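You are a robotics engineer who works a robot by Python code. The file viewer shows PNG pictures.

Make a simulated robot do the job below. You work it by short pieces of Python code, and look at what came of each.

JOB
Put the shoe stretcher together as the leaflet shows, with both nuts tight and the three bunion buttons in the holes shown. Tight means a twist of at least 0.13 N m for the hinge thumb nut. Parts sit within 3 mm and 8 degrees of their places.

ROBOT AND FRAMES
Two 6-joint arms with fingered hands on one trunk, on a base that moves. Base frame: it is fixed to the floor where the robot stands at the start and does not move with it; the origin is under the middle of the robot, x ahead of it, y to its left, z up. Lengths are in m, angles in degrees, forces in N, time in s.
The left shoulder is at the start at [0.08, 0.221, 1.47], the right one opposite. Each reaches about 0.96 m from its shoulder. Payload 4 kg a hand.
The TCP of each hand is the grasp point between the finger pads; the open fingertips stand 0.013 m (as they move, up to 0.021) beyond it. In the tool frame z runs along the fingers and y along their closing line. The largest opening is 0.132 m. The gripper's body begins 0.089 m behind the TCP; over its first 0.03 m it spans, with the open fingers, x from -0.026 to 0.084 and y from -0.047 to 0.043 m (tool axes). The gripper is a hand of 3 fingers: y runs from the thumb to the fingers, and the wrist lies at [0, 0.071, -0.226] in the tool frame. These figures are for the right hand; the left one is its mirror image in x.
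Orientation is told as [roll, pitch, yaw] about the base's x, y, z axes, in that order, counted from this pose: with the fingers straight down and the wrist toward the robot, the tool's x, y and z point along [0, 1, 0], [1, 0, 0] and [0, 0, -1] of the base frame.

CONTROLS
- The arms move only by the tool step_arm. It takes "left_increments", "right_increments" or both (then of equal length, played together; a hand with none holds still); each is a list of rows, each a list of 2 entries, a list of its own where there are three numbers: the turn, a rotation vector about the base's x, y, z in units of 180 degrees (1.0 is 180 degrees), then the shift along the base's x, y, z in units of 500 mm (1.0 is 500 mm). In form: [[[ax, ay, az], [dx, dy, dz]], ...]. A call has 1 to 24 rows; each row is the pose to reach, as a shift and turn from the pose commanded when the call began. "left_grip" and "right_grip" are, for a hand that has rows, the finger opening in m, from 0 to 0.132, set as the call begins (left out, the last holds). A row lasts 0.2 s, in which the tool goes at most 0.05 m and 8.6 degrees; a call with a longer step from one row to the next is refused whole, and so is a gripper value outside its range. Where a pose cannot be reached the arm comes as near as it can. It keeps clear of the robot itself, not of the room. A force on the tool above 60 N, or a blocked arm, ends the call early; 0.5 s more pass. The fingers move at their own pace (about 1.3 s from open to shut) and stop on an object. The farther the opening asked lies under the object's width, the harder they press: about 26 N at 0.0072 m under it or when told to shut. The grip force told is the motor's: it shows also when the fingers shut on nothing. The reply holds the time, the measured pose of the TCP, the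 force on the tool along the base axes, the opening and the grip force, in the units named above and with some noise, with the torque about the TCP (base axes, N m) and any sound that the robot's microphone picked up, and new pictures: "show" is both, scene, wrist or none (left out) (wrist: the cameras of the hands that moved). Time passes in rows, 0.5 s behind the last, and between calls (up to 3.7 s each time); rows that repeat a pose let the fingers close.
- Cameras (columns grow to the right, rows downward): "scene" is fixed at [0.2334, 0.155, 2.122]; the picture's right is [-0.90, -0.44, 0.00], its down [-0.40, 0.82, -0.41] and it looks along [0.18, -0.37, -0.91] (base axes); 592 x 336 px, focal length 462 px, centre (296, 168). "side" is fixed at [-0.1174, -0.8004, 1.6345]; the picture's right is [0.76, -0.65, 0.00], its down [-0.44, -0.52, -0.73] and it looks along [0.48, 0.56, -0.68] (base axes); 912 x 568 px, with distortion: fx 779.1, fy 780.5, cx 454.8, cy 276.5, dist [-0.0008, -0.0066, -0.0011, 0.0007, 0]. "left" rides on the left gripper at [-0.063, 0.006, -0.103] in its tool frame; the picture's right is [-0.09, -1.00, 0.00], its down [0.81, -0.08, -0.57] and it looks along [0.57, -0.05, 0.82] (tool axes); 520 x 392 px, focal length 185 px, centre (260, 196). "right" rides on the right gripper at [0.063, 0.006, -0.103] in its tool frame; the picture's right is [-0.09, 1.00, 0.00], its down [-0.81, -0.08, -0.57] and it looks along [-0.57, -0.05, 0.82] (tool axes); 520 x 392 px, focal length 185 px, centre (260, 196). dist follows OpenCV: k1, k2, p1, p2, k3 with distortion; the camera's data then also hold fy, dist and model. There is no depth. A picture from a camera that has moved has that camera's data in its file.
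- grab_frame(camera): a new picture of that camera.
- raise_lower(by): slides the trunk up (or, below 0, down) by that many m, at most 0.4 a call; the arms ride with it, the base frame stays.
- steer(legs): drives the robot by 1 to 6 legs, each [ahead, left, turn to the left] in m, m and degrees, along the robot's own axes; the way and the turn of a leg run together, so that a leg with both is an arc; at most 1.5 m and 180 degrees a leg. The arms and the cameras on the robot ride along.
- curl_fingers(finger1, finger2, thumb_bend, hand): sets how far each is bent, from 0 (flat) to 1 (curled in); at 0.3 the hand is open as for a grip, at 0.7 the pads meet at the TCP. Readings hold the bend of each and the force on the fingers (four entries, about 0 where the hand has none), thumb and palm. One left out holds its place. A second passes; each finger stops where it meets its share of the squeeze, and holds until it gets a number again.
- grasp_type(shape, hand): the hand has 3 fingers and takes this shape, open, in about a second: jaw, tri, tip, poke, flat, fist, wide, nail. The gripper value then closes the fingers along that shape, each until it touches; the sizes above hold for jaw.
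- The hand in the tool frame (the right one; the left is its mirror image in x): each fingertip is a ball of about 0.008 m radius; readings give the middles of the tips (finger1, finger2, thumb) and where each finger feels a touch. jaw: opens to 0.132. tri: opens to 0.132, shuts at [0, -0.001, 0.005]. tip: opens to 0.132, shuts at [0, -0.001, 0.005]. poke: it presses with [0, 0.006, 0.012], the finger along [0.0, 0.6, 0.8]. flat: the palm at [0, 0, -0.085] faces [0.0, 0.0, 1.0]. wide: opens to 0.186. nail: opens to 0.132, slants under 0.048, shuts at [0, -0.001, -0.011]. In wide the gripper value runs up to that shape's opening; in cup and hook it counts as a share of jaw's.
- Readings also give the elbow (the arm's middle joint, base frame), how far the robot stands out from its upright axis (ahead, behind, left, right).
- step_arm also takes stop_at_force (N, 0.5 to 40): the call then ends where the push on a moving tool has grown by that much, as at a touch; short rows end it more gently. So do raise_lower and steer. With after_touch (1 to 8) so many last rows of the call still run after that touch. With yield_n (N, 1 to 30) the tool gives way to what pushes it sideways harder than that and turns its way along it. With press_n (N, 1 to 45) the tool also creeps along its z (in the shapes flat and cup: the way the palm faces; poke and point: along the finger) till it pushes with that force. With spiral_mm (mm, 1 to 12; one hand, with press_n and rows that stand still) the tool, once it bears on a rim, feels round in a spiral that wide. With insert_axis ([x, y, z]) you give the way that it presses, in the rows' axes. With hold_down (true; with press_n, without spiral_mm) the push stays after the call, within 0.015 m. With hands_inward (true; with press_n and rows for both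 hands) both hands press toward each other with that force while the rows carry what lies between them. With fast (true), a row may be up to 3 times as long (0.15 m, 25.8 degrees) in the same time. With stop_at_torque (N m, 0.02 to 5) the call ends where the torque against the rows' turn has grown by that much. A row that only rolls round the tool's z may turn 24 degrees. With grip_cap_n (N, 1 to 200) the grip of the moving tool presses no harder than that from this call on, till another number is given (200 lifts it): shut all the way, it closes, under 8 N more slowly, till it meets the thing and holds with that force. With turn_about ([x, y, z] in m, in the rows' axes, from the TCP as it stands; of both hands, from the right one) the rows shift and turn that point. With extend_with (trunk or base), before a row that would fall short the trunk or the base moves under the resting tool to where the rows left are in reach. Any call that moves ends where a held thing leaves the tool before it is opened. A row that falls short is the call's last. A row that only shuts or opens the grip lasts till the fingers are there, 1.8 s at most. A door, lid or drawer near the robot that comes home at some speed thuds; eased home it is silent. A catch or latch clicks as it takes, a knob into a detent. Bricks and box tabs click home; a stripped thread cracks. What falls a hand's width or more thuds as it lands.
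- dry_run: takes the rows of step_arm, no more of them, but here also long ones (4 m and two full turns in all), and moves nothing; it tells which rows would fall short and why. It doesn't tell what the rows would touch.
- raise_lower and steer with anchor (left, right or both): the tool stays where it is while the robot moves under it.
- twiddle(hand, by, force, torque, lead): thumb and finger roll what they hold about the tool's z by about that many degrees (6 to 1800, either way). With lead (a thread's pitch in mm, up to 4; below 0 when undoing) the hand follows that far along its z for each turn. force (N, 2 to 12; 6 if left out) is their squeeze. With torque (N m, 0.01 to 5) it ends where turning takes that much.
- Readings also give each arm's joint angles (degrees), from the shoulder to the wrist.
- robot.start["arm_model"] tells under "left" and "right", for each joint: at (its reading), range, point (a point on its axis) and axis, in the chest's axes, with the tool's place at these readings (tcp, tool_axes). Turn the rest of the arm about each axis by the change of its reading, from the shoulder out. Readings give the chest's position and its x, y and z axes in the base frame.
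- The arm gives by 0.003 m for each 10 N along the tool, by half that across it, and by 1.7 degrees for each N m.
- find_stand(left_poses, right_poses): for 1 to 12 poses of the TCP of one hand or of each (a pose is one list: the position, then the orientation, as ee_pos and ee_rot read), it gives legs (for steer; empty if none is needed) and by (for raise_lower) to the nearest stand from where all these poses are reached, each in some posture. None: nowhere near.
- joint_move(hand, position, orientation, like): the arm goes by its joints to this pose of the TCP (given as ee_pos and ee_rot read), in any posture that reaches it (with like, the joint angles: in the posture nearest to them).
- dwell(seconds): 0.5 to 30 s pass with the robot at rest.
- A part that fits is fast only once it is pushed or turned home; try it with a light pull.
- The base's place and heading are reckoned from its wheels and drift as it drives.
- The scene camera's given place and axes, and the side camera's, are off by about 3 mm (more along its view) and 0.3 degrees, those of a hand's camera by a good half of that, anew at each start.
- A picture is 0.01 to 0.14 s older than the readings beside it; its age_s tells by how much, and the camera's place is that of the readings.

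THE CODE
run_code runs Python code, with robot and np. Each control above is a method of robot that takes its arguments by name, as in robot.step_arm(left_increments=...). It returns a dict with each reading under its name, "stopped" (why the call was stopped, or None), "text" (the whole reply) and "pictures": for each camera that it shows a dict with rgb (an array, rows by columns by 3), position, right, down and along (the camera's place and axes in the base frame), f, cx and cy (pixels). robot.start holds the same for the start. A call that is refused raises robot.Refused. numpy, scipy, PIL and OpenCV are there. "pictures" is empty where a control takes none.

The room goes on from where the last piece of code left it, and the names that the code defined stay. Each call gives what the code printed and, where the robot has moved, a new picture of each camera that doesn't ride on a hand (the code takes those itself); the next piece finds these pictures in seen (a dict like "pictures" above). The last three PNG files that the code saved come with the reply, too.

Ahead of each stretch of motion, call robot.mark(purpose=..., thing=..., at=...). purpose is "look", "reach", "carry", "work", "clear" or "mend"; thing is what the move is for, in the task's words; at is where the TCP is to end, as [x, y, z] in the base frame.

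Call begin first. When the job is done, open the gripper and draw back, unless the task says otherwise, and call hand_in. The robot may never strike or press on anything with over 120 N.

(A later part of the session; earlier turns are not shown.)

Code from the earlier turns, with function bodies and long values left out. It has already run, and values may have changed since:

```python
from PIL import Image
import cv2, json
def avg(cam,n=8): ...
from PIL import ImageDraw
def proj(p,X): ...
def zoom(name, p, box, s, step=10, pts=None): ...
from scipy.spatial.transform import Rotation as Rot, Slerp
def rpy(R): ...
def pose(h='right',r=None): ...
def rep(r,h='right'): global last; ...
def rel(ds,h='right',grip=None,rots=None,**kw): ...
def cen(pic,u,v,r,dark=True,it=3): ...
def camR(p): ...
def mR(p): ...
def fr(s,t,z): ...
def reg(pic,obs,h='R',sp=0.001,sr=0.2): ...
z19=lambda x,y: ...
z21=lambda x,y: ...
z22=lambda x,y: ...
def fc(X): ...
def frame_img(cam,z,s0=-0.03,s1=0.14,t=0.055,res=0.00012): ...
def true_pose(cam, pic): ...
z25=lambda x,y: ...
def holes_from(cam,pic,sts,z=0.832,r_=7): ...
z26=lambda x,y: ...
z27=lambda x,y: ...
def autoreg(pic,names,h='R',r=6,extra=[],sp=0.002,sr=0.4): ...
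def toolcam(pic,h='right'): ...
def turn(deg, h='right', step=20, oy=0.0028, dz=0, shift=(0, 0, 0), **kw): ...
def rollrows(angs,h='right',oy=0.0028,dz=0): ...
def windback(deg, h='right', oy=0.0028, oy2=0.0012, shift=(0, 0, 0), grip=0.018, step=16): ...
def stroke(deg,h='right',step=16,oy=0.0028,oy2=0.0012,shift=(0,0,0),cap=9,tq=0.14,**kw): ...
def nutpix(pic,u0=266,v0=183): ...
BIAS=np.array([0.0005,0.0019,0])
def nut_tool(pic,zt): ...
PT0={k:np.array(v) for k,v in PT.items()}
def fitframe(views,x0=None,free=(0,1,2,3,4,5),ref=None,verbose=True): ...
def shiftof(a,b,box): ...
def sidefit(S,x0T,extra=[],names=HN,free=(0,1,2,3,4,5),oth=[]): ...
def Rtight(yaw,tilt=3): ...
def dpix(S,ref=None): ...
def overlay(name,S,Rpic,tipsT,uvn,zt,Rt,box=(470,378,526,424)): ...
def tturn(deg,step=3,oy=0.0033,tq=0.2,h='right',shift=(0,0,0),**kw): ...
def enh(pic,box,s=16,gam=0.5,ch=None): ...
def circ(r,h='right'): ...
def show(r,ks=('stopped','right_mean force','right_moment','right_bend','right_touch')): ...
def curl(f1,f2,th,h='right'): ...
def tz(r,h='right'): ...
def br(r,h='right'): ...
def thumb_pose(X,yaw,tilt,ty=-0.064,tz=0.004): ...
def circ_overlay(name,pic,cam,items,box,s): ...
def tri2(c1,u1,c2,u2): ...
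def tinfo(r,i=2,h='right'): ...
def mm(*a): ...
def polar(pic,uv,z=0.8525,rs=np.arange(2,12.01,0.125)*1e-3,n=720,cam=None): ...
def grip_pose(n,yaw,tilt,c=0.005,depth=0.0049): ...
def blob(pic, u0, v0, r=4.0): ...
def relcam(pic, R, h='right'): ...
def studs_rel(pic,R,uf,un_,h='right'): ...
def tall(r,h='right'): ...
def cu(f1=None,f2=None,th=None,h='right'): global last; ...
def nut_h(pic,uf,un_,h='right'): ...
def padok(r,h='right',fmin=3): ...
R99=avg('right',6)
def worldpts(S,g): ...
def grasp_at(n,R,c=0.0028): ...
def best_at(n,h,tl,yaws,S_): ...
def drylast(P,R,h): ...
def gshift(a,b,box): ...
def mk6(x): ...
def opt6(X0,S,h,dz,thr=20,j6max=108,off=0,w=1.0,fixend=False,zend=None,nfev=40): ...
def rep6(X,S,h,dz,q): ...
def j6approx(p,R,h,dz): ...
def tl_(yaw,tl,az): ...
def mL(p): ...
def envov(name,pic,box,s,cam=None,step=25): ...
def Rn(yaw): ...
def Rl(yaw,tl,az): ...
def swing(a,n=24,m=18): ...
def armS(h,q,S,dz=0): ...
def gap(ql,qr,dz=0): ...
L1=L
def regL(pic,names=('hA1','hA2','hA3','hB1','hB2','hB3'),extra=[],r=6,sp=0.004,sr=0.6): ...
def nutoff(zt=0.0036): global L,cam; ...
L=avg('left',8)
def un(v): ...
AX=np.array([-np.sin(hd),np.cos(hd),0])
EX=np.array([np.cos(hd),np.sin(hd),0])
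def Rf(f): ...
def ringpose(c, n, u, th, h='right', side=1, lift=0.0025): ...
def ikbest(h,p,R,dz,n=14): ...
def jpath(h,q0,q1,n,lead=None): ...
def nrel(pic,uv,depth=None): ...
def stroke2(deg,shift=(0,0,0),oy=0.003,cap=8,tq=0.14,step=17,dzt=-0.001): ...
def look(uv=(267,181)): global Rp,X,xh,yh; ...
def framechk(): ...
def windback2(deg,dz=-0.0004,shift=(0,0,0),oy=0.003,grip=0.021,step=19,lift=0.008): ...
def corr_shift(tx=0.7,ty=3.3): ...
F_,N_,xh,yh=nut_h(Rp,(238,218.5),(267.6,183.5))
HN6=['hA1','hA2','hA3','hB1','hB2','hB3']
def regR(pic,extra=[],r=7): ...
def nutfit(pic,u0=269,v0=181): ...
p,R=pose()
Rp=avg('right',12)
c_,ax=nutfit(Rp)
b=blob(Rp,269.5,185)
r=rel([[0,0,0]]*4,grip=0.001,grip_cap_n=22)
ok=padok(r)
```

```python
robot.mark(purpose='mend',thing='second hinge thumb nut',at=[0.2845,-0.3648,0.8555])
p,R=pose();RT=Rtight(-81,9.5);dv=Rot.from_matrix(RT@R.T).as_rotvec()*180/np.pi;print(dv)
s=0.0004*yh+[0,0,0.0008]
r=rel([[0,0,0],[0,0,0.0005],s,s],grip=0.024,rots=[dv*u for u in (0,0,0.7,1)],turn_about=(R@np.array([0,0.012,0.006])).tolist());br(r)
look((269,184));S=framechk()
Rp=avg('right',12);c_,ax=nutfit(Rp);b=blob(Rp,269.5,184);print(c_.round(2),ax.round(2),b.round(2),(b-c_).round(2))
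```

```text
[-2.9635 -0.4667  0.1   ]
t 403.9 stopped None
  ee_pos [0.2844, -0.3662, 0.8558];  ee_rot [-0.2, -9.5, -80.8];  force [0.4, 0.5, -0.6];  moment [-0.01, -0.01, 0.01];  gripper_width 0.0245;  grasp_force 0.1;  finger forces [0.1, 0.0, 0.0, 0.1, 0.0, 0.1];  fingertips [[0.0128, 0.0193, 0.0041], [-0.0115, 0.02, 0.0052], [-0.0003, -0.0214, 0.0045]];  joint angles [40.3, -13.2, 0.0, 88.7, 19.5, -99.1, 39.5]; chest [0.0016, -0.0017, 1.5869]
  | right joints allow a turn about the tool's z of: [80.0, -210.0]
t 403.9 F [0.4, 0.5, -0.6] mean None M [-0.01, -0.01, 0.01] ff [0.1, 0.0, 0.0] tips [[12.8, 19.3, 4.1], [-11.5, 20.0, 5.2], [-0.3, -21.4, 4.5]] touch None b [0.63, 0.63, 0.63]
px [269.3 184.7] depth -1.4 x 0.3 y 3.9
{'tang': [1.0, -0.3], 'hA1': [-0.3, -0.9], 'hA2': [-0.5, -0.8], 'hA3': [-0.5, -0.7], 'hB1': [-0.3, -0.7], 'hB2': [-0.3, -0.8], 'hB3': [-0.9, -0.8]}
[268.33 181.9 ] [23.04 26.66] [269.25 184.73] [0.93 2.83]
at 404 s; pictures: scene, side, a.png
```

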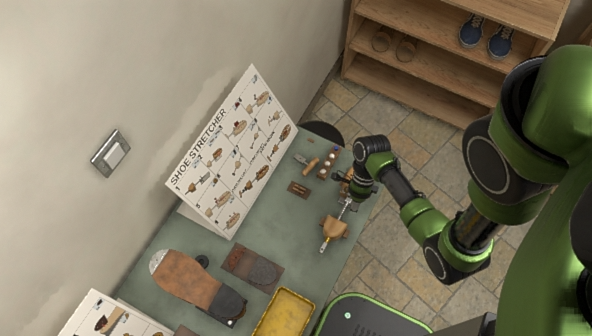

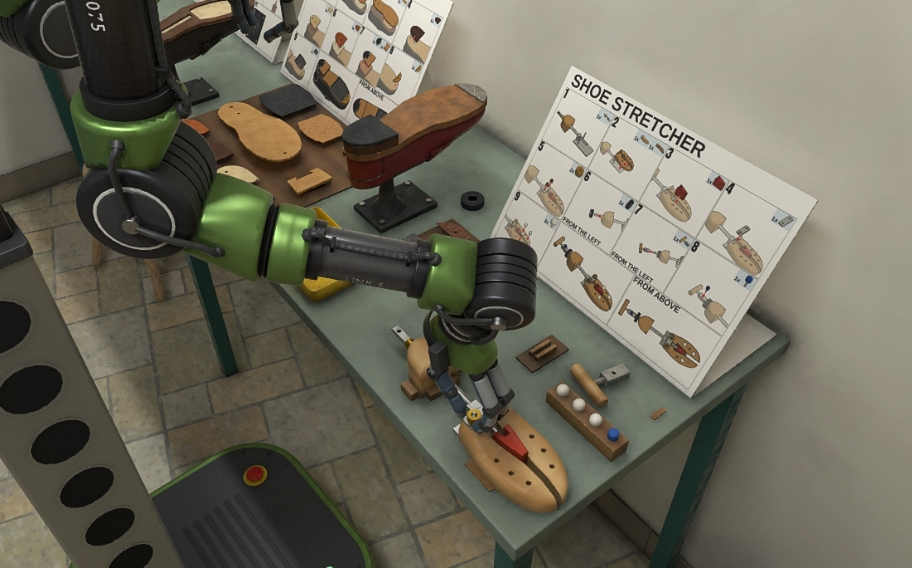

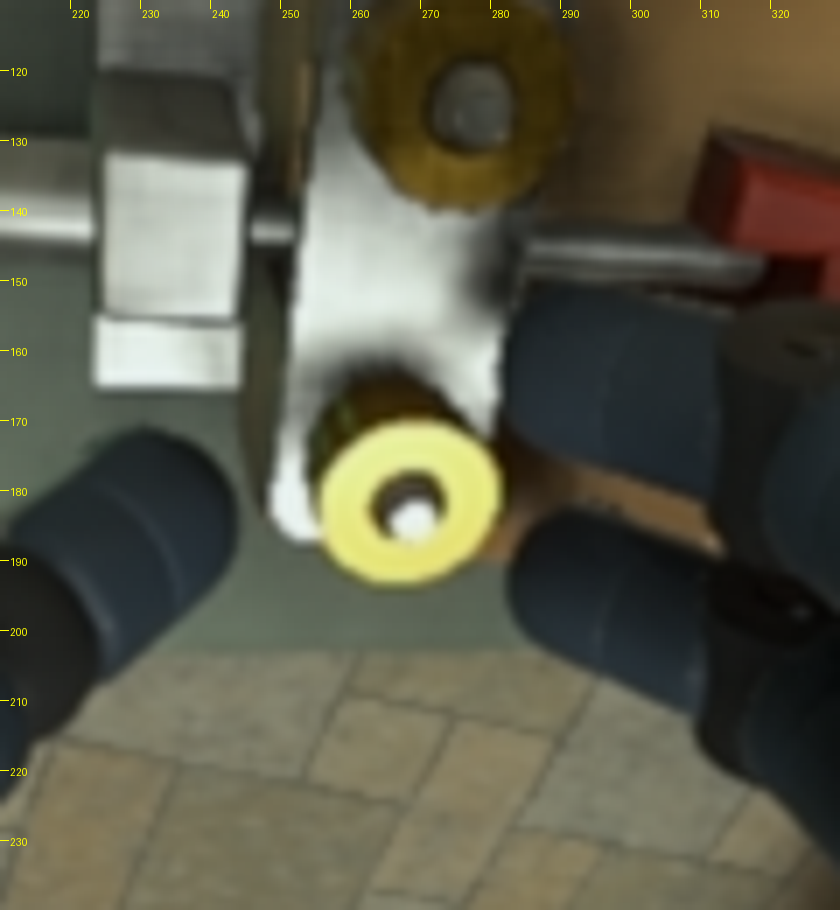

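```python
robot.mark(purpose='work',thing='second hinge thumb nut',at=[0.2844,-0.3662,0.8555])
r=rel([[0,0,0]]*4,grip=0.001,grip_cap_n=22);br(r);tall(r);ok=padok(r) and r['right_bend'][2]<0.71 and max(t[2] for t in r['right_touch'])<0.009;print(ok)
if ok:
    p,R=pose()
    r=rel([[0,0,-0.0006]]*4,rots=[[0,0,-a] for a in (7,24,24,24)],turn_about=(R@np.array([0,0.0031,0.004])).tolist(),fast=True);br(r);tall(r);print(padok(r))
look((269,184));S=framechk()
```

```text
t 405.8 stopped None
  ee_pos [0.2842, -0.3648, 0.8559];  ee_rot [-0.2, -9.5, -80.8];  force [0.2, 3.4, 3.5];  moment [-0.08, 0.0, -0.02];  gripper_width 0.0055;  grasp_force 22.6;  finger forces [8.6, 10.5, 0.0, 0.0, 19.0, 0.1];  fingertips [[0.0128, 0.0074, 0.0036], [-0.0117, 0.0093, 0.0046], [-0.0003, -0.0066, 0.0008]];  joint angles [40.3, -13.2, 0.0, 88.8, 19.5, -99.1, 39.6]; chest [0.001, 0.0004, 1.5867]
  | left_mean force: [0.04, -0.04, -0.15]
  | right_mean force: [-0.02, 1.49, 1.65]
  | right_touch: [[0.0079, 0.0061, 0.013], [-0.0061, 0.0078, 0.0128], [-0.0009, -0.0051, 0.0069]]
  | right joints allow a turn about the tool's z of: [80.0, -210.0]
t 405.8 F [0.2, 3.4, 3.5] mean [-0.02, 1.49, 1.65] M [-0.08, 0.0, -0.02] ff [8.6, 10.5, 19.0] tips [[12.8, 7.4, 3.6], [-11.7, 9.3, 4.6], [-0.3, -6.6, 0.8]] touch [[0.0079, 0.0061, 0.013], [-0.0061, 0.0078, 0.0128], [-0.0009, -0.0051, 0.0069]] b [0.7, 0.7, 0.77]
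   0 ball depth 2.4 touch depth 11.8 dist 10.7
   1 ball depth 3.0 touch depth 11.3 dist 10.0
   2 ball depth 1.9 touch depth 7.6 dist 6.3
   circ (array([0.0004, 0.0059]), 0.0125)
False
px [270.2 183.9] depth -1.3 x 0.8 y 4.6
{'tang': [1.1, -0.3], 'hA1': [-0.4, -0.9], 'hA2': [-0.5, -1.0], 'hA3': [-0.6, -0.8], 'hB1': [-0.3, -0.7], 'hB2': [-0.3, -0.8], 'hB3': [-0.9, -0.8]}
at 406 s; pictures: scene, side, a.png
```

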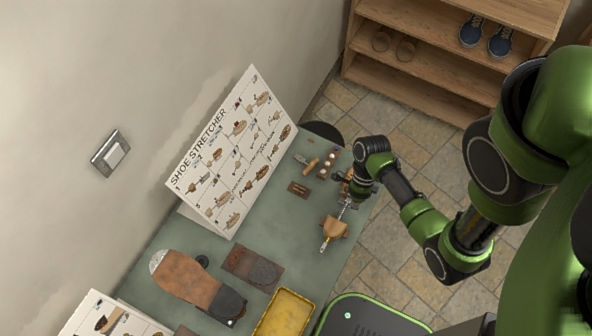

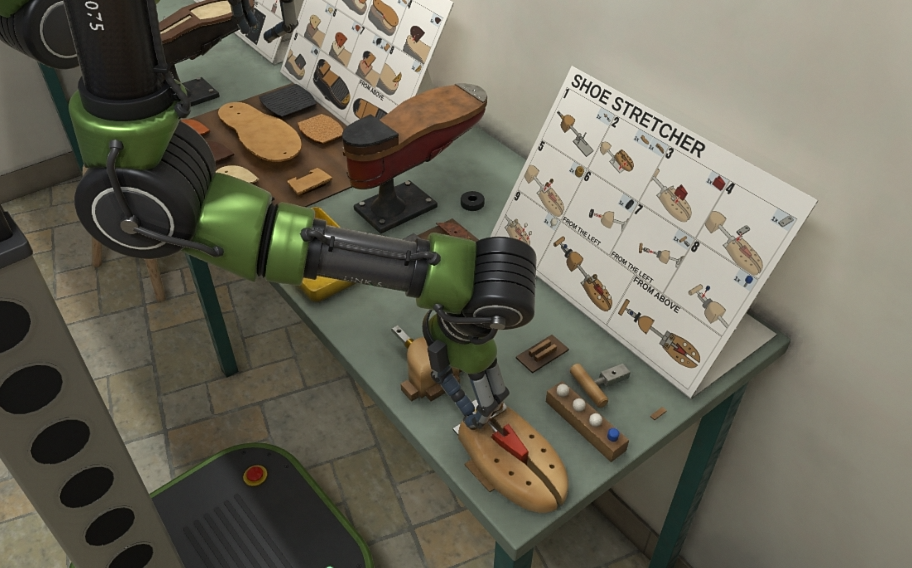

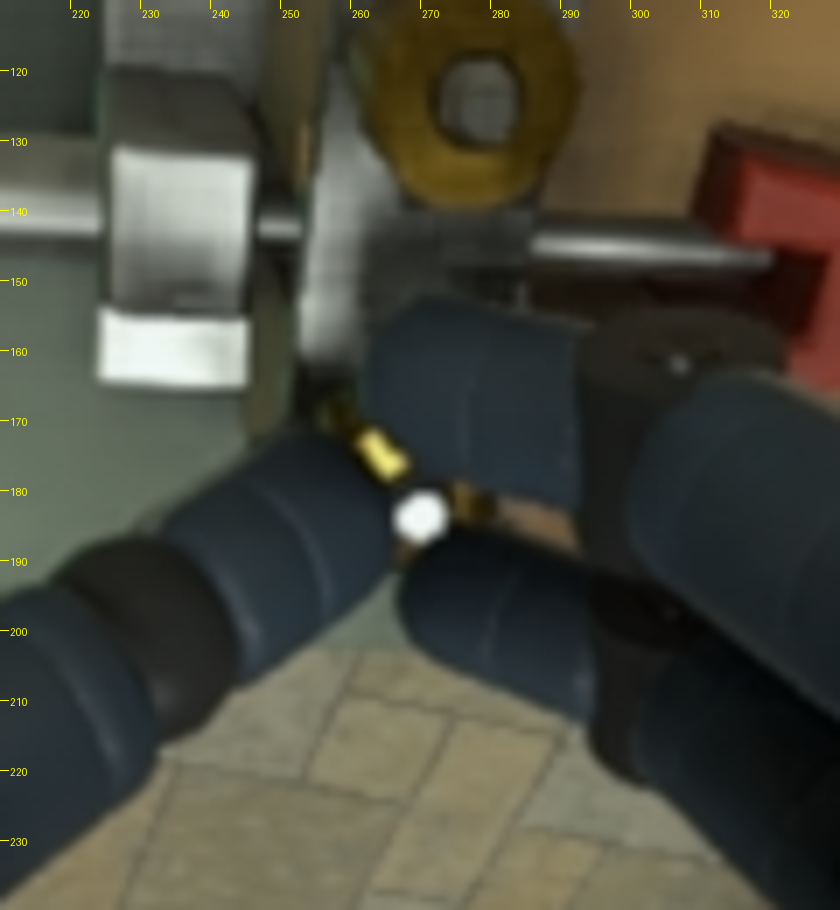

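```python
camL=regL(L,extra=[(PT0['studF'],blob(L,246.5,121.3,4.5)),(PT0['studN'],blob(L,259,174,4))],r=6.5)
def ortho(pic,cam,c0,z,half=0.035,res=0.0001):
    n=int(2*half/res);a=(np.arange(n)+0.5)*res-half
    XX=c0[None,None,:]+a[None,:,None]*(-AX)[None,None,:]+a[:,None,None]*(-EX)[None,None,:];XX[...,2]=z
    uv=np.asarray(proj(cam,XX.reshape(-1,3))).reshape(n,n,2).astype(np.float32)-0.5
    return cv2.remap(pic['rgb'],uv[...,0],uv[...,1],cv2.INTER_CUBIC)
cm=(PT0['studF']+PT0['studN'])/2
def grid(o,half=0.035,res=0.0001):
    im=Image.fromarray((255*(o/255.)**0.6).astype(np.uint8));d=ImageDraw.Draw(im);n=o.shape[0]
    for k in range(-30,31,5):
        x=n/2+k*1e-3/res;d.line([(x,0),(x,10)],fill=(255,255,0));d.text((x+2,10),str(k),fill=(255,255,0));d.line([(0,x),(10,x)],fill=(255,255,0));d.text((12,x-5),str(k),fill=(255,255,0))
    for k in(-11,11): d.line([(n/2+k*10,0),(n/2+k*10,n)],fill=(255,0,255))
    for k in(-18.1,18.1): d.ellipse([n/2-20,n/2+k*10-20,n/2+20,n/2+k*10+20],outline=(0,255,0))
    return im
camL1=regL(L1,extra=[(PT0['studF'],blob(L1,247.3,113.5,4.5))])
im=Image.new('RGB',(1400,700));im.paste(grid(ortho(L,camL,cm,0.8435)),(0,0));im.paste(grid(ortho(L1,camL1,cm,0.8435)),(700,0));im.save('a.png')
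```

```text
[[332.3, 159.8], [364.1, 151.8], [398.5, 137.2], [334.5, 78.6], [374.0, 73.8], [410.9, 79.0]]
reg [0.9 1.7 1.8] [0.3  0.04 0.19] res px [-0.2  0.1 -0.   0.5 -0.4  0.6 -0.6 -0.4 -0.2  0.   0.5 -0.7  0.4 -0.   0.6  0. ]
[[325.5, 150.8], [354.7, 143.0], [384.9, 129.1], [325.8, 75.2], [360.8, 71.2], [394.5, 76.0]]
reg [0.8 2.6 1.9] [ 0.18 -0.03  0.17] res px [-0.2 -0.1 -0.3  0.5  0.   0.6 -0.6 -0.1  0.  -0.   0.2 -0.8  0.7  0.1]
at 406 s; pictures: a.png
```

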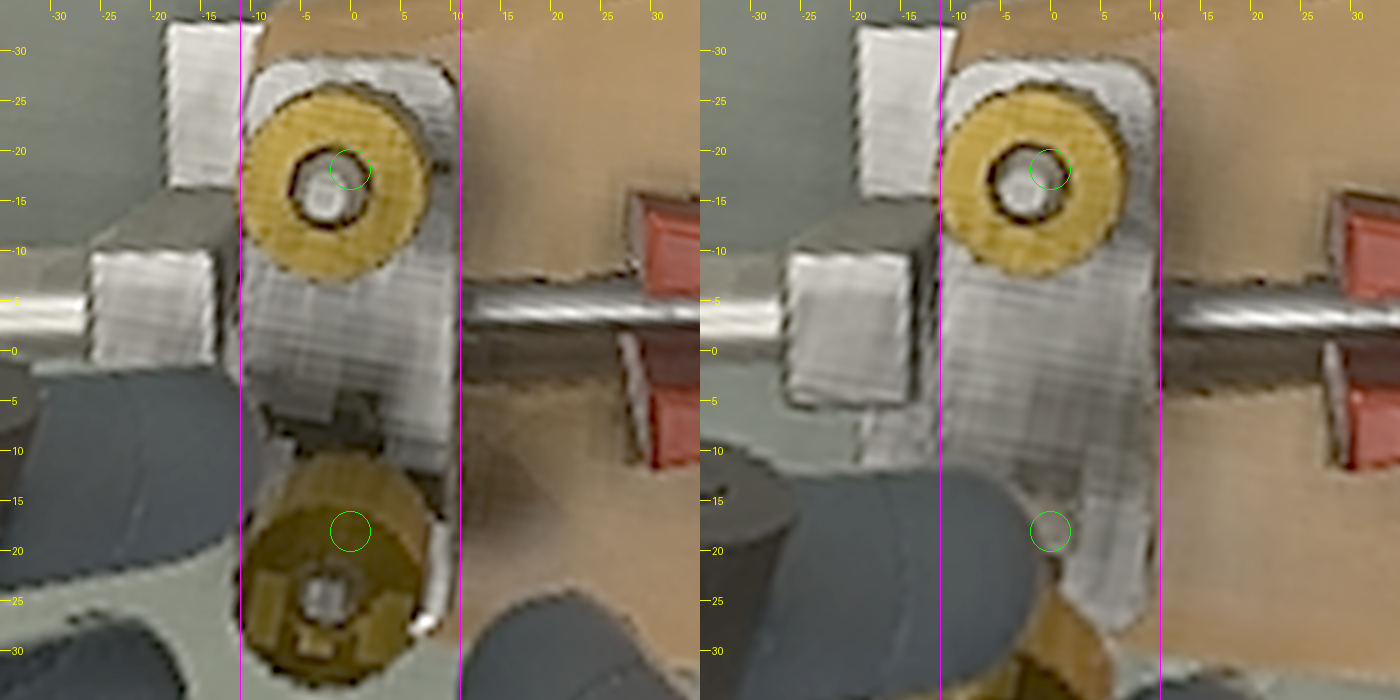

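```python
robot.mark(purpose='mend',thing='second hinge thumb nut',at=[0.2855,-0.3735,0.8558])
p,R=pose();deg=180.8;n=9
a=np.r_[0,0,4,np.linspace(12,deg-12,n+1),deg-4,deg]
z=np.r_[0,0.001,0.005,np.full(n+1,0.009),0.003,0.0001]
tl=np.r_[0,0,1,np.full(n+1,2),2,2]
xa=un([R[0,0],R[1,0],0]);ya=un([R[0,1],R[1,1],0])
rots=[]
for x,t in zip(a,tl):
    Rt=Rtight(-80.8+x,9.5-t)@Rtight(-80.8,9.5).T;v=Rot.from_matrix(Rt).as_rotvec()*180/np.pi
    if v[2]<-1: v=v-360*v/np.linalg.norm(v)
    rots.append(v)
r=rel([[0,0,w] for w in z],grip=0.0215,rots=rots,turn_about=(0.0039*ya+[0,0,0.0005]).tolist());br(r)
look((269,184));S=framechk()
Rp=avg('right',12);c_,ax=nutfit(Rp);b=blob(Rp,269.5,184);print(c_.round(2),ax.round(2),b.round(2),(b-c_).round(2))
```

```text
t 410.8 stopped None
  ee_pos [0.2845, -0.3746, 0.8569];  ee_rot [0.0, -7.7, 100.0];  force [0.2, 0.6, 0.4];  moment [0.01, 0.01, 0.01];  gripper_width 0.0209;  grasp_force 0.0;  finger forces [0.0, 0.0, 0.1, 0.0, 0.1, 0.0];  fingertips [[0.0124, 0.0187, 0.0054], [-0.0117, 0.0194, 0.0065], [0.0001, -0.0201, 0.0041]];  joint angles [29.9, -19.7, 0.0, 93.7, -29.8, -55.7, -116.8]; chest [0.0008, -0.0001, 1.5867]
  | right joints allow a turn about the tool's z of: [110.0, -30.0]
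t 410.8 F [0.2, 0.6, 0.4] mean None M [0.01, 0.01, 0.01] ff [0.0, 0.0, 0.1] tips [[12.4, 18.7, 5.4], [-11.7, 19.4, 6.5], [0.1, -20.1, 4.1]] touch None b [0.63, 0.63, 0.64]
px [268.7 183.4] depth -0.3 x 0.8 y 3.8
{'tang': [0.9, -0.5], 'hA1': [-0.3, -0.8], 'hA2': [-0.4, -0.8], 'hA3': [-0.4, -0.8], 'hB1': [-0.2, -0.6], 'hB2': [-0.2, -0.7], 'hB3': [-0.8, -0.7]}
[267.03 179.86] [23.12 24.96] [268.69 183.42] [1.66 3.56]
at 411 s; pictures: scene, side, a.png
```

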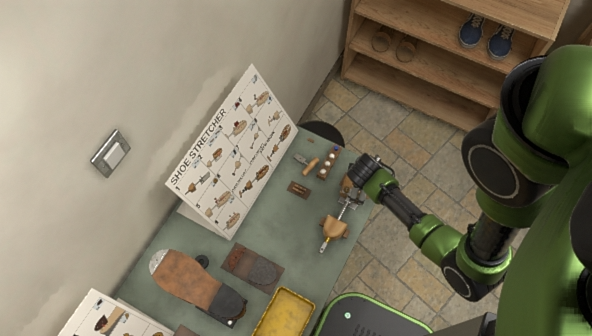

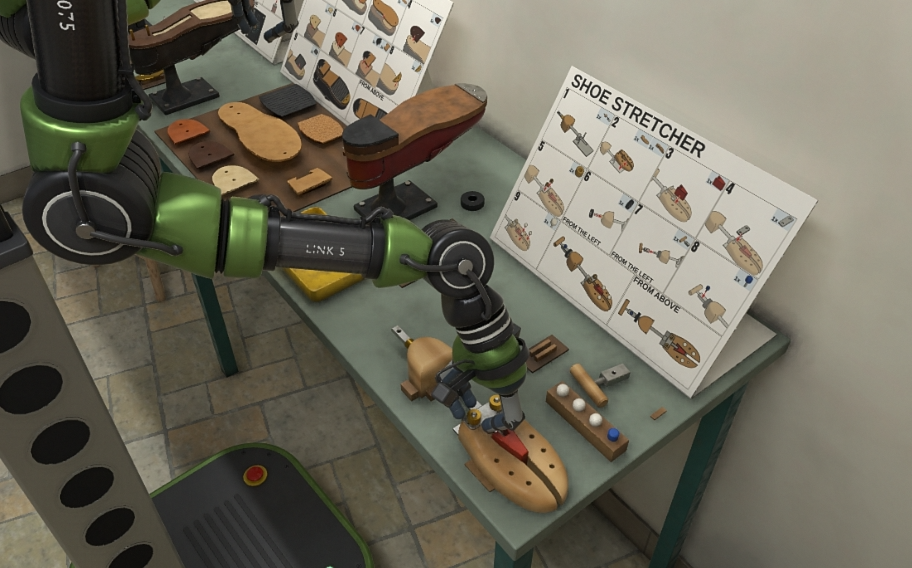

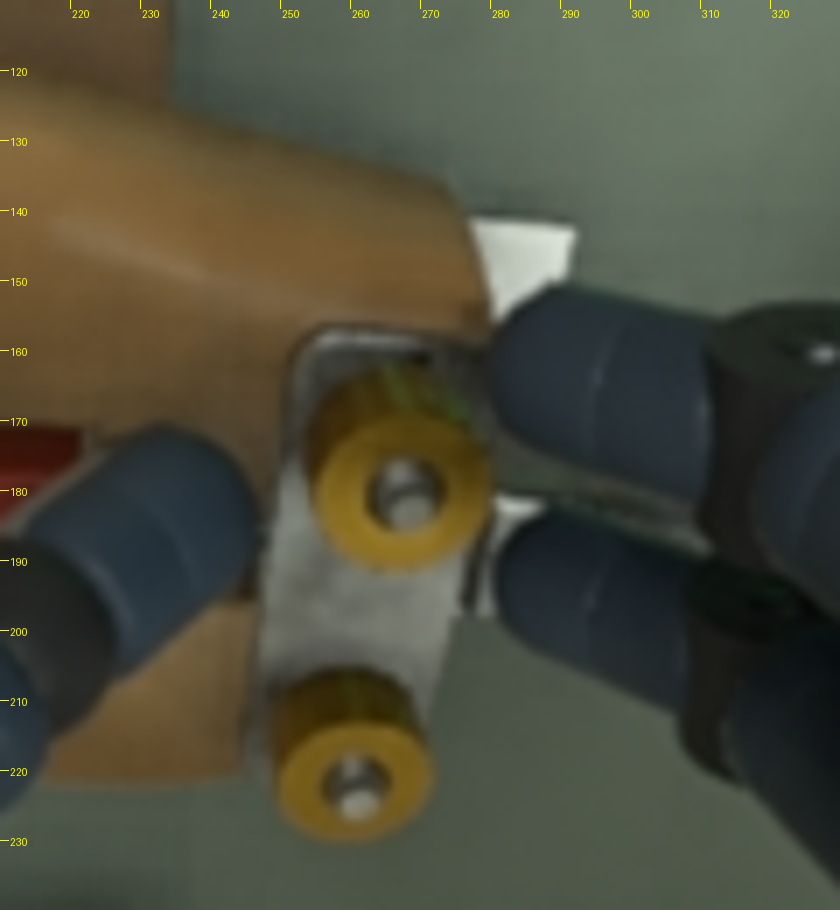

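```python
Rp=avg('right',20)
print('now');F_,N_,xh,yh=nut_h(Rp,(268.7,183.4),(261.2,224.8))
print('R99');a,b,F9,N9=studs_rel(R99,Rtight(-81,6.5),(270,184.4),(263,225.3));R9=Rtight(-81,6.5);x9=un([R9[0,0],R9[1,0],0]);y9=un([R9[0,1],R9[1,1],0]);print(a,b,F9@x9+1.1,F9@y9,-F9[2])
g=(255*(Rp['rgb']/255.)**0.7).astype(np.uint8)
zoom('a.png',g,(240,155,290,240),11,5,pts=[blob(Rp,268.7,183.4),blob(Rp,261.2,224.8)]);zoom('b.png',R99,(240,155,290,240),11,5,pts=[a,b])
```

```text
now
px [268.7 183.4] [261.3 224.9] far stud x 0.3 y 3.9 depth 0.4 | near stud x -34.9 y -4.1
R99
[270.0161 184.3907] [262.9599 225.5865] -0.2802584490454685 4.6501846045607165 0.08785126484092687
at 411 s; pictures: a.png, b.png
```

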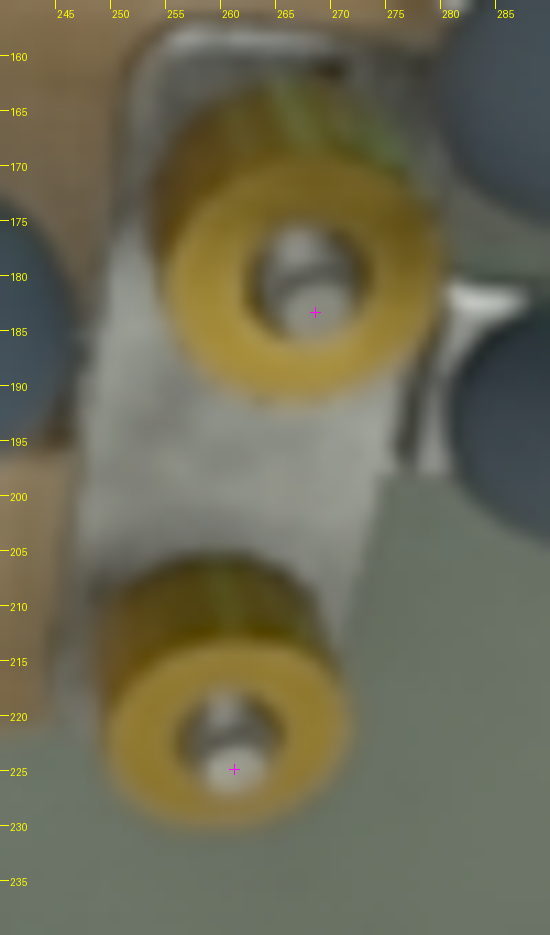

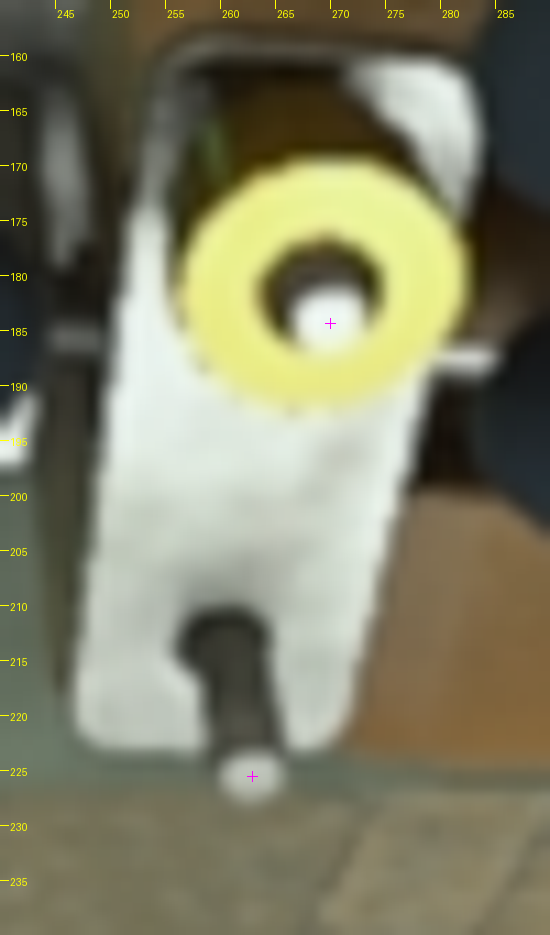

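```python
c0=mR(Rp);print({n:np.round(proj(c0,PT0[n]),1).tolist() for n in HN6})
zoom('a.png',g,(60,60,340,260),4,20,pts=[proj(c0,PT0[n]) for n in HN6])
c9=mR(R99);zoom('b.png',R99,(220,110,440,260),4,20,pts=[proj(c9,PT0[n]) for n in HN6])
```

```text
{'hA1': [180.7, 148.5], 'hA2': [142.6, 149.3], 'hA3': [107.2, 157.5], 'hB1': [188.3, 213.5], 'hB2': [157.0, 211.0], 'hB3': [123.2, 203.6]}
at 411 s; pictures: a.png, b.png
```

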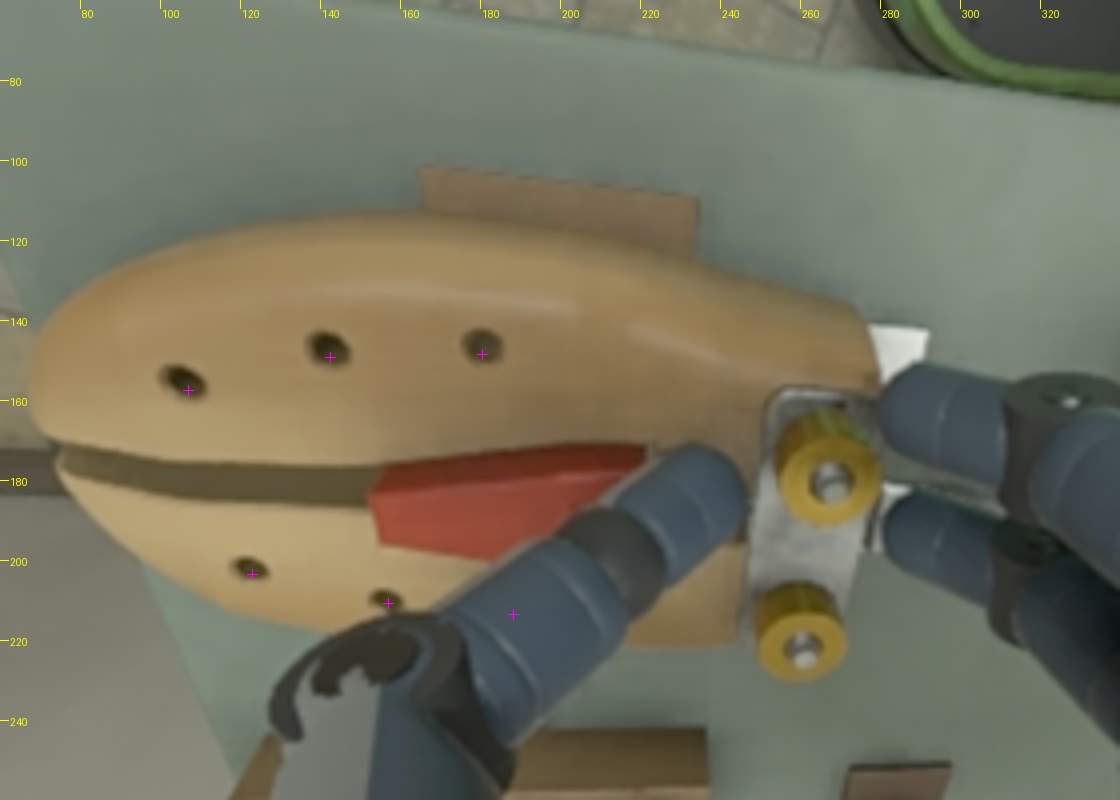

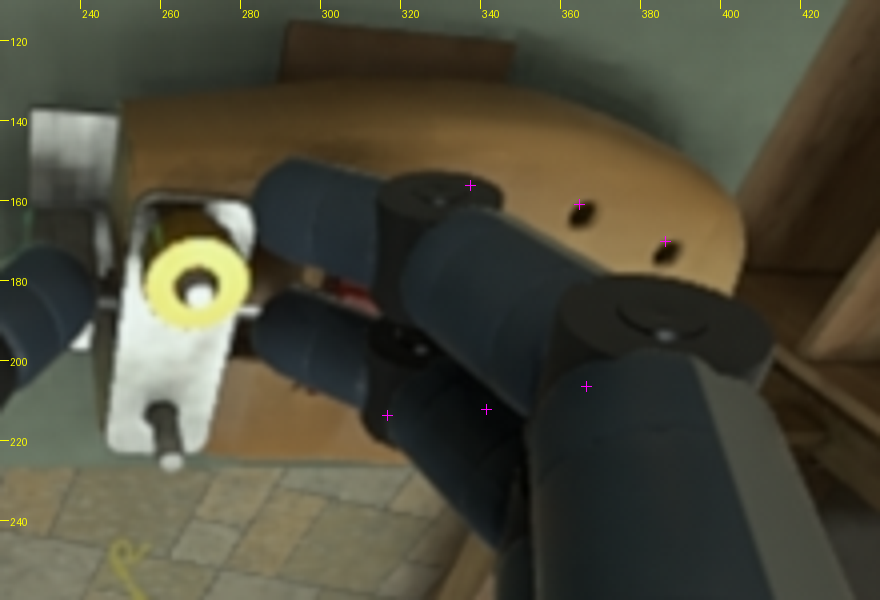

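```python
def cc(pic,u,v,r=7): c_=cen(pic,u,v,r);return cen(pic,*c_,r)
obs=[('hA1',cc(Rp,180.7,146.5)),('hA2',cc(Rp,142,147)),('hA3',cc(Rp,106,155.5,8)),('hB3',cc(Rp,122.5,202.2,6)),('studN',(268.7,183.6)),('studF',blob(Rp,261.2,224.8))]
obs=[(PT0[n],uv) for n,uv in obs]
def tcp_from(cam,pic):
    t=toolcam(pic);Rt=camR(cam)@camR(t).T;return cam['position']-Rt@(np.array(t['position'])-BIAS),Rt
for sr in (0.15,0.5):
    c1=reg(Rp,obs,'R',0.005,sr);p1,R1=tcp_from(c1,Rp);d=R1.T@(PT0['studN']-p1)*1e3;print('now',p1,rpy(R1).round(1),'stud in tool',d.round(2))
    o9=[(PT0['hB2'],cc(R99,365.7,163.8,6)),(PT0['hB3'],cc(R99,386.7,173.4,6)),(PT0['studF'],blob(R99,270,184.4)),(PT0['studN'],blob(R99,263,225.5))]
    c2=reg(R99,o9,'R',0.005,sr);p2,R2=tcp_from(c2,R99);d=R2.T@(PT0['studF']-p2)*1e3;print('R99',p2,rpy(R2).round(1),'stud in tool',d.round(2))
```

```text
reg [ 1.8 -1.  -2.5] [-0.14 -0.09  0.17] res px [ 0.5  0.2 -0.   0.1 -0.1  0.3 -0.3  0.7 -0.1 -1.  -0.1 -0.1]
now [ 0.2864 -0.3731  0.8563] [ -0.1  -7.5 100.1] stud in tool [ 0.68  3.77 -0.45]
reg [1.9 1.5 0.5] [ 0.12 -0.02  0.16] res px [-0.2 -0.2 -0.  -0.7 -0.   0.4  0.3  0.4]
R99 [ 0.3222 -0.3664  0.8572] [ -0.1  -6.3 -80.8] stud in tool [-1.65  4.57  0.52]
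reg [ 1.1 -0.5 -3.2] [-0.41 -0.46  0.23] res px [ 0.5  0.1 -0.1 -0.  -0.   0.  -0.1  0.3 -0.1 -0.5 -0.2  0.2]
now [ 0.2863 -0.3731  0.8559] [ -0.4  -7.2 100.2] stud in tool [ 0.58  3.75 -0.88]
reg [1.5 1.6 0.7] [ 0.28 -0.05  0.44] res px [-0.1  0.1  0.1 -0.3 -0.   0.1  0.   0.1]
R99 [ 0.322  -0.3664  0.8573] [ -0.   -6.2 -80.5] stud in tool [-1.42  4.59  0.59]
at 411 s; pictures: none, as the robot has not moved
```

```python
robot.mark(purpose='work',thing='second hinge thumb nut',at=[0.2838,-0.3747,0.8565])
s=0.0007*xh
r=rel([s]*4,grip=0.001,grip_cap_n=22);br(r);tall(r);ok=padok(r) and r['right_bend'][2]<0.71 and max(t[2] for t in r['right_touch'])<0.009;print(ok)
if ok:
    p,R=pose()
    r=rel([[0,0,-0.0004]]*4,rots=[[0,0,-a] for a in (7,24,24,24)],turn_about=(R@np.array([0,0.0031,0.004])).tolist(),fast=True);br(r);tall(r);print(padok(r))
look((269,184));S=framechk()
```

```text
t 412.5 stopped None
  ee_pos [0.2837, -0.3736, 0.8555];  ee_rot [0.1, -7.7, 99.8];  force [1.0, -1.0, -0.6];  moment [0.0, -0.01, -0.02];  gripper_width 0.0082;  grasp_force 15.0;  finger forces [6.5, 10.1, 0.0, 0.1, 15.1, 0.0];  fingertips [[0.0121, 0.0122, 0.0038], [-0.0126, 0.0119, 0.0062], [-0.0001, -0.0114, 0.0033]];  joint angles [30.0, -19.8, 0.0, 93.6, -29.8, -55.6, -116.7]; chest [0.0011, -0.0005, 1.5867]
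  | left_mean force: [-0.27, -0.17, 0.03]
  | right_mean force: [0.89, -1.18, -0.36]
  | right_touch: [[0.0076, 0.009, 0.0056], [-0.0081, 0.0082, 0.0049], [-0.0015, -0.0053, 0.0039]]
  | right joints allow a turn about the tool's z of: [110.0, -30.0]
t 412.5 F [1.0, -1.0, -0.6] mean [0.89, -1.18, -0.36] M [0.0, -0.01, -0.02] ff [6.5, 10.1, 15.1] tips [[12.1, 12.2, 3.8], [-12.6, 11.9, 6.2], [-0.1, -11.4, 3.3]] touch [[0.0076, 0.009, 0.0056], [-0.0081, 0.0082, 0.0049], [-0.0015, -0.0053, 0.0039]] b [0.68, 0.68, 0.68]
   0 ball depth 2.1 touch depth 4.3 dist 5.8
   1 ball depth 4.6 touch depth 3.8 dist 6.0
   2 ball depth 4.8 touch depth 4.6 dist 6.3
   circ (array([-0.0001,  0.0036]), 0.015)
True
t 413.6 stopped None
  ee_pos [0.2835, -0.374, 0.8566];  ee_rot [0.0, -7.9, 76.0];  force [0.1, 0.2, 3.0];  moment [0.09, 0.0, 0.09];  gripper_width 0.0075;  grasp_force 21.8;  finger forces [18.4, 13.6, 0.0, 0.0, 20.3, 0.1];  fingertips [[0.0116, 0.0107, 0.0035], [-0.0122, 0.0096, 0.0056], [-0.0001, -0.0114, 0.0033]];  joint angles [28.5, -17.8, 0.0, 92.3, -33.5, -69.1, -93.9]; chest [0.0007, 0.0001, 1.5868]
  | left_mean force: [-0.3, 0.1, -0.28]
  | right_mean force: [0.13, -0.16, 1.38]
  | right_touch: [[0.0079, 0.0077, 0.0056], [-0.0072, 0.0085, 0.0059], [0.0009, -0.0058, 0.0044]]
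  | right joints allow a turn about the tool's z of: [100.0, -50.0]
t 413.6 F [0.1, 0.2, 3.0] mean [0.13, -0.16, 1.38] M [0.09, 0.0, 0.09] ff [18.4, 13.6, 20.3] tips [[11.6, 10.7, 3.5], [-12.2, 9.6, 5.6], [-0.1, -11.4, 3.3]] touch [[0.0079, 0.0077, 0.0056], [-0.0072, 0.0085, 0.0059], [0.0009, -0.0058, 0.0044]] b [0.68, 0.69, 0.68]
   0 ball depth 2.0 touch depth 4.5 dist 5.2
   1 ball depth 4.2 touch depth 4.7 dist 5.1
   2 ball depth 4.8 touch depth 5.2 dist 5.8
   circ (array([0.    , 0.0027]), 0.0141)
True
px [269.5 183.4] depth -0.6 x 0.9 y 4.3
{'tang': [1.1, -0.5], 'hA1': [-0.8, -0.7], 'hA2': [-1.1, -0.6], 'hA3': [-1.0, -0.6], 'hB1': [-0.7, -0.6], 'hB2': [-0.9, -0.7], 'hB3': [-1.4, -0.7]}
at 414 s; pictures: scene, side, a.png
```

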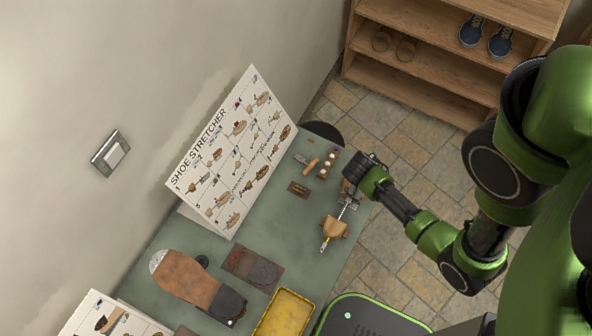

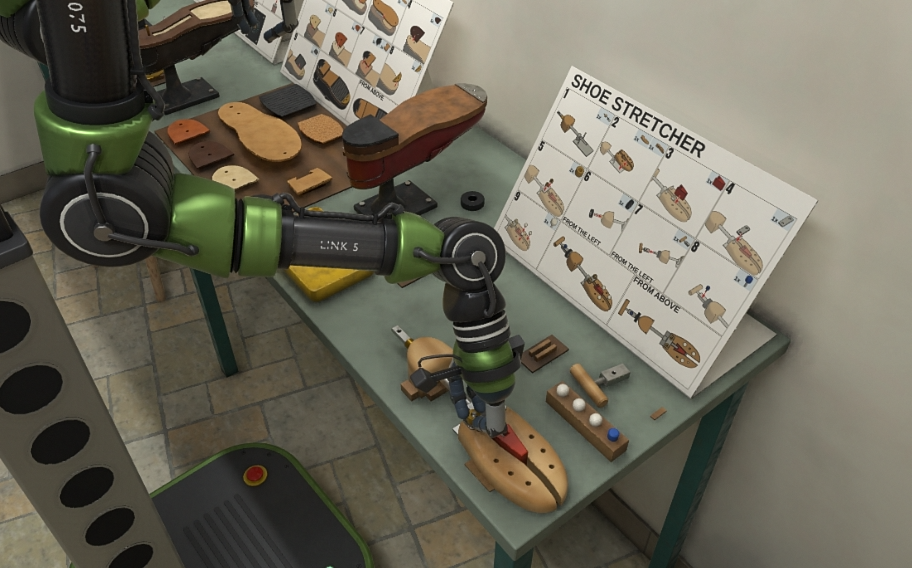

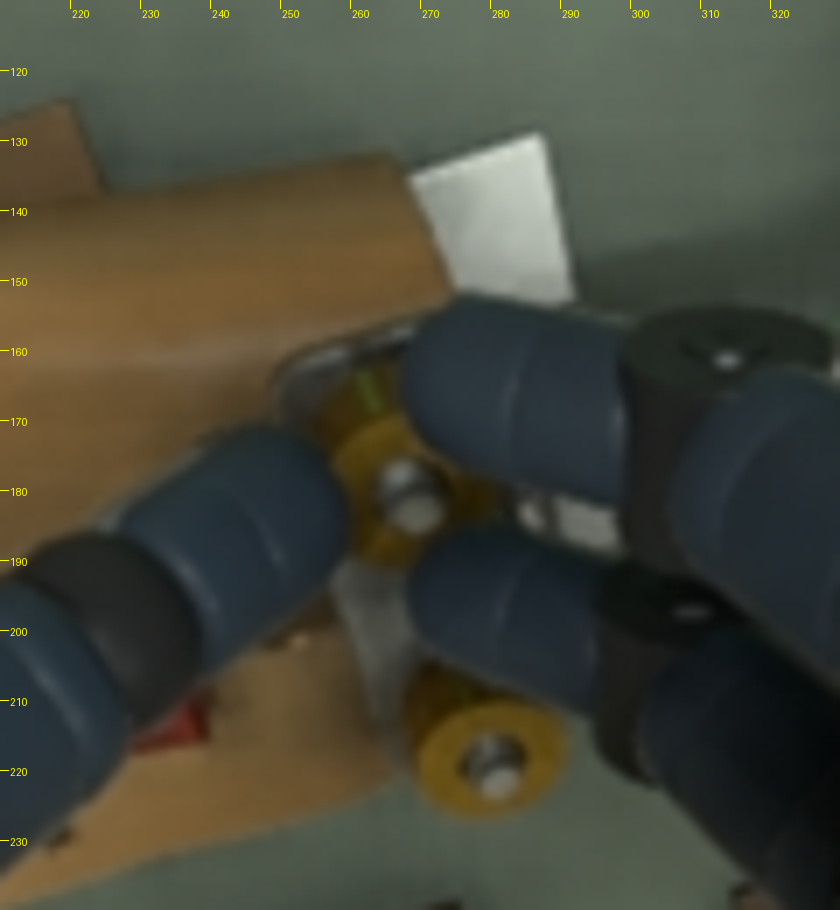

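```python
p,R=pose()
r=rel([[0,0,-0.0003]]*4,rots=[[0,0,-a] for a in (0,0,13,13)],turn_about=(R@np.array([0,0.0031,0.004])).tolist(),fast=True,grip_cap_n=26);br(r);tall(r);print(padok(r))
look((269,184));S=framechk()
```

```text
t 414.9 stopped None
  ee_pos [0.2829, -0.3759, 0.8596];  ee_rot [-0.1, -7.1, 63.2];  force [-0.8, -1.1, 9.9];  moment [-0.02, -0.01, 0.17];  gripper_width 0.0074;  grasp_force 26.0;  finger forces [19.7, 16.2, 0.1, 0.1, 32.4, 0.1];  fingertips [[0.0116, 0.0115, 0.0053], [-0.0115, 0.0087, 0.005], [0.0008, -0.0047, 0.0002]];  joint angles [27.9, -16.7, 0.0, 91.8, -33.9, -76.9, -82.6]; chest [0.0022, 0.0008, 1.5866]
  | right_touch: [[0.0078, 0.0098, 0.0112], [-0.007, 0.0069, 0.0119], [0.0008, -0.0038, 0.0081]]
  | right joints allow a turn about the tool's z of: [100.0, -60.0]
t 414.9 F [-0.8, -1.1, 9.9] mean None M [-0.02, -0.01, 0.17] ff [19.7, 16.2, 32.4] tips [[11.6, 11.5, 5.3], [-11.5, 8.7, 5.0], [0.8, -4.7, 0.2]] touch [[0.0078, 0.0098, 0.0112], [-0.007, 0.0069, 0.0119], [0.0008, -0.0038, 0.0081]] b [0.68, 0.69, 0.79]
   0 ball depth 3.9 touch depth 9.9 dist 7.2
   1 ball depth 3.9 touch depth 10.9 dist 8.4
   2 ball depth 0.8 touch depth 8.5 dist 8.0
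   circ (array([0.0004, 0.0073]), 0.012)
False
px [268.4 181.8] depth 2.4 x 0.4 y 4.0
{'tang': [1.2, -0.5], 'hA1': [-0.8, -0.6], 'hA2': [-1.1, -0.5], 'hA3': [-1.1, -0.6], 'hB1': [-0.8, -0.7], 'hB2': [-1.1, -0.5], 'hB3': [-1.4, -0.8]}
at 415 s; pictures: scene, side, a.png
```

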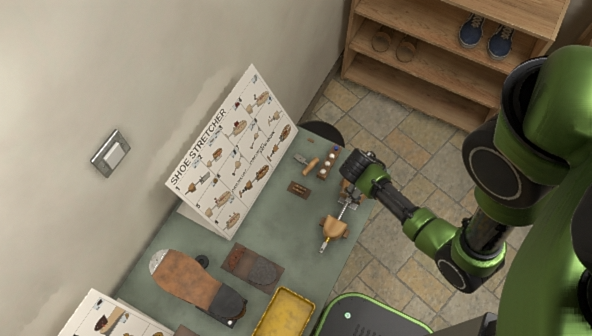

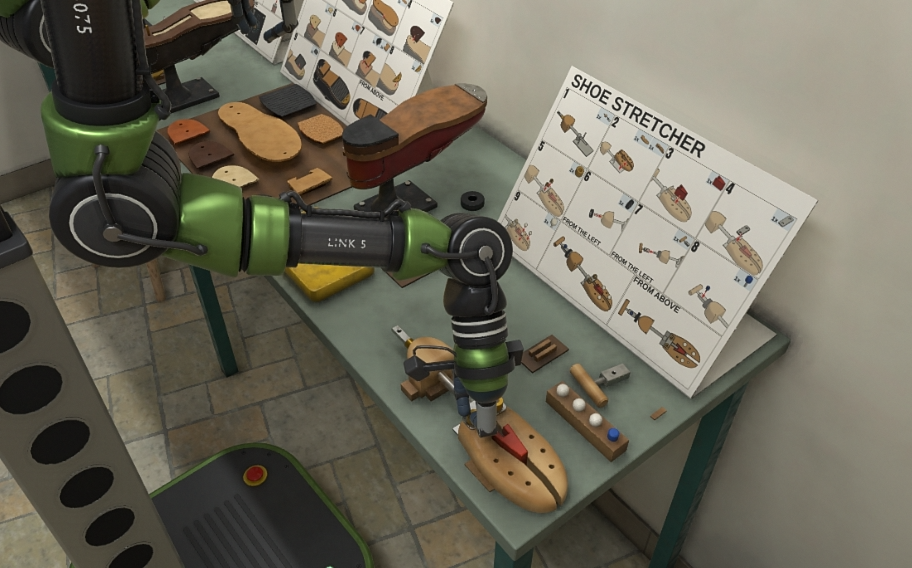

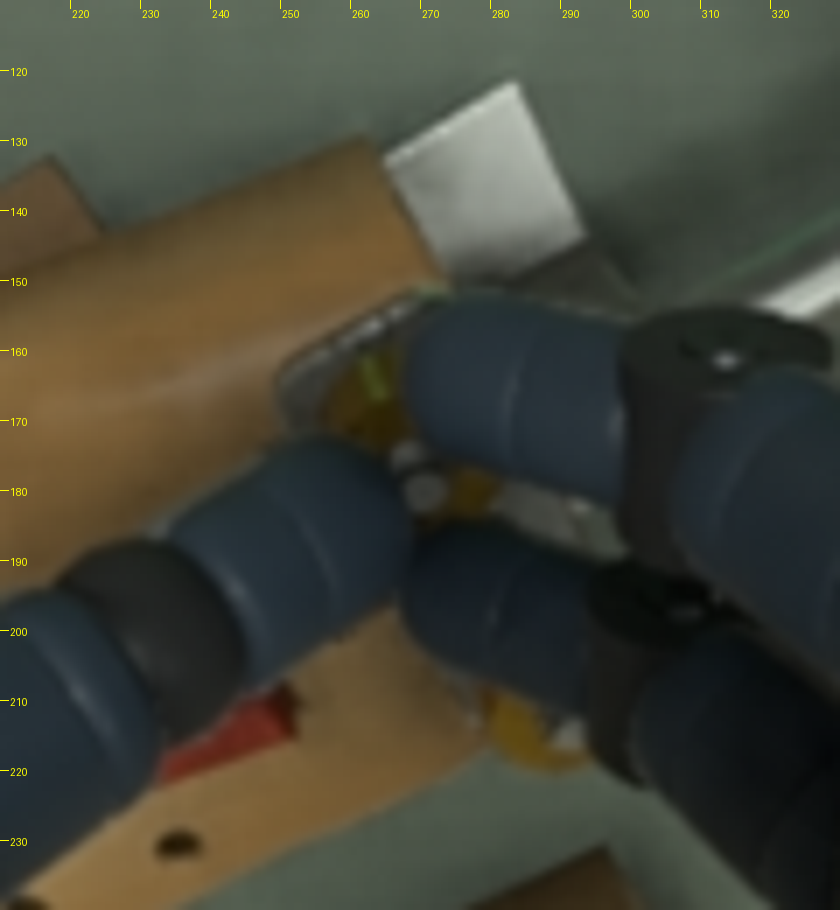

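```python
r=robot.dwell(seconds=0.5);rep(r);br(r);print([k for k in r if 'mean' in k],r['text'][-600:])
```

```text
t 415.4 stopped None
  ee_pos [0.2829, -0.3759, 0.8596];  ee_rot [0.0, -7.1, 63.2];  force [0.7, -3.2, 9.3];  moment [-0.02, -0.01, 0.15];  gripper_width 0.0074;  grasp_force 25.7;  finger forces [19.8, 16.3, 0.1, 0.0, 32.8, 0.0];  fingertips [[0.0116, 0.0115, 0.0053], [-0.0115, 0.0087, 0.005], [0.0008, -0.0047, 0.0002]];  joint angles [27.9, -16.7, 0.0, 91.8, -33.9, -76.9, -82.6]; chest [0.0022, 0.0008, 1.5866]
  | left_mean force: [-0.16, 0.35, -0.34]
  | right_mean force: [-0.48, -2.43, 10.68]
  | right_touch: [[0.0071, 0.0106, 0.0112], [-0.0071, 0.0067, 0.0104], [0.0012, -0.0037, 0.0086]]
t 415.4 F [0.7, -3.2, 9.3] mean [-0.48, -2.43, 10.68] M [-0.02, -0.01, 0.15] ff [19.8, 16.3, 32.8] tips [[11.6, 11.5, 5.3], [-11.5, 8.7, 5.0], [0.8, -4.7, 0.2]] touch [[0.0071, 0.0106, 0.0112], [-0.0071, 0.0067, 0.0104], [0.0012, -0.0037, 0.0086]] b [0.68, 0.69, 0.79]
['left_mean force', 'right_mean force'] right_finger forces: [19.8, 16.3, 0.1, 0.0, 32.8, 0.0]
right_fingertips: [[0.0116, 0.0115, 0.0053], [-0.0115, 0.0087, 0.005], [0.0008, -0.0047, 0.0002]]
right_touch: [[0.0071, 0.0106, 0.0112], [-0.0071, 0.0067, 0.0104], [0.0012, -0.0037, 0.0086]]
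right_joint angles: [27.9, -16.7, 0.0, 91.8, -33.9, -76.9, -82.6]
right_elbow: [0.0174, -0.1868, 1.2188]
trunk travel left (down, up): [-0.839, 0.001]
robot x, y, heading: [0.0001, 0.0015, -0.0]
stands out: [0.525, 0.29, 0.376, 0.439]
chest position: [0.0022, 0.0008, 1.5866]
chest axes: [[1.0, 0.0, -0.0006], [0.0, 1.0, -0.0003], [0.0006, 0.0003, 1.0]]
at 415 s; pictures: scene, side
```

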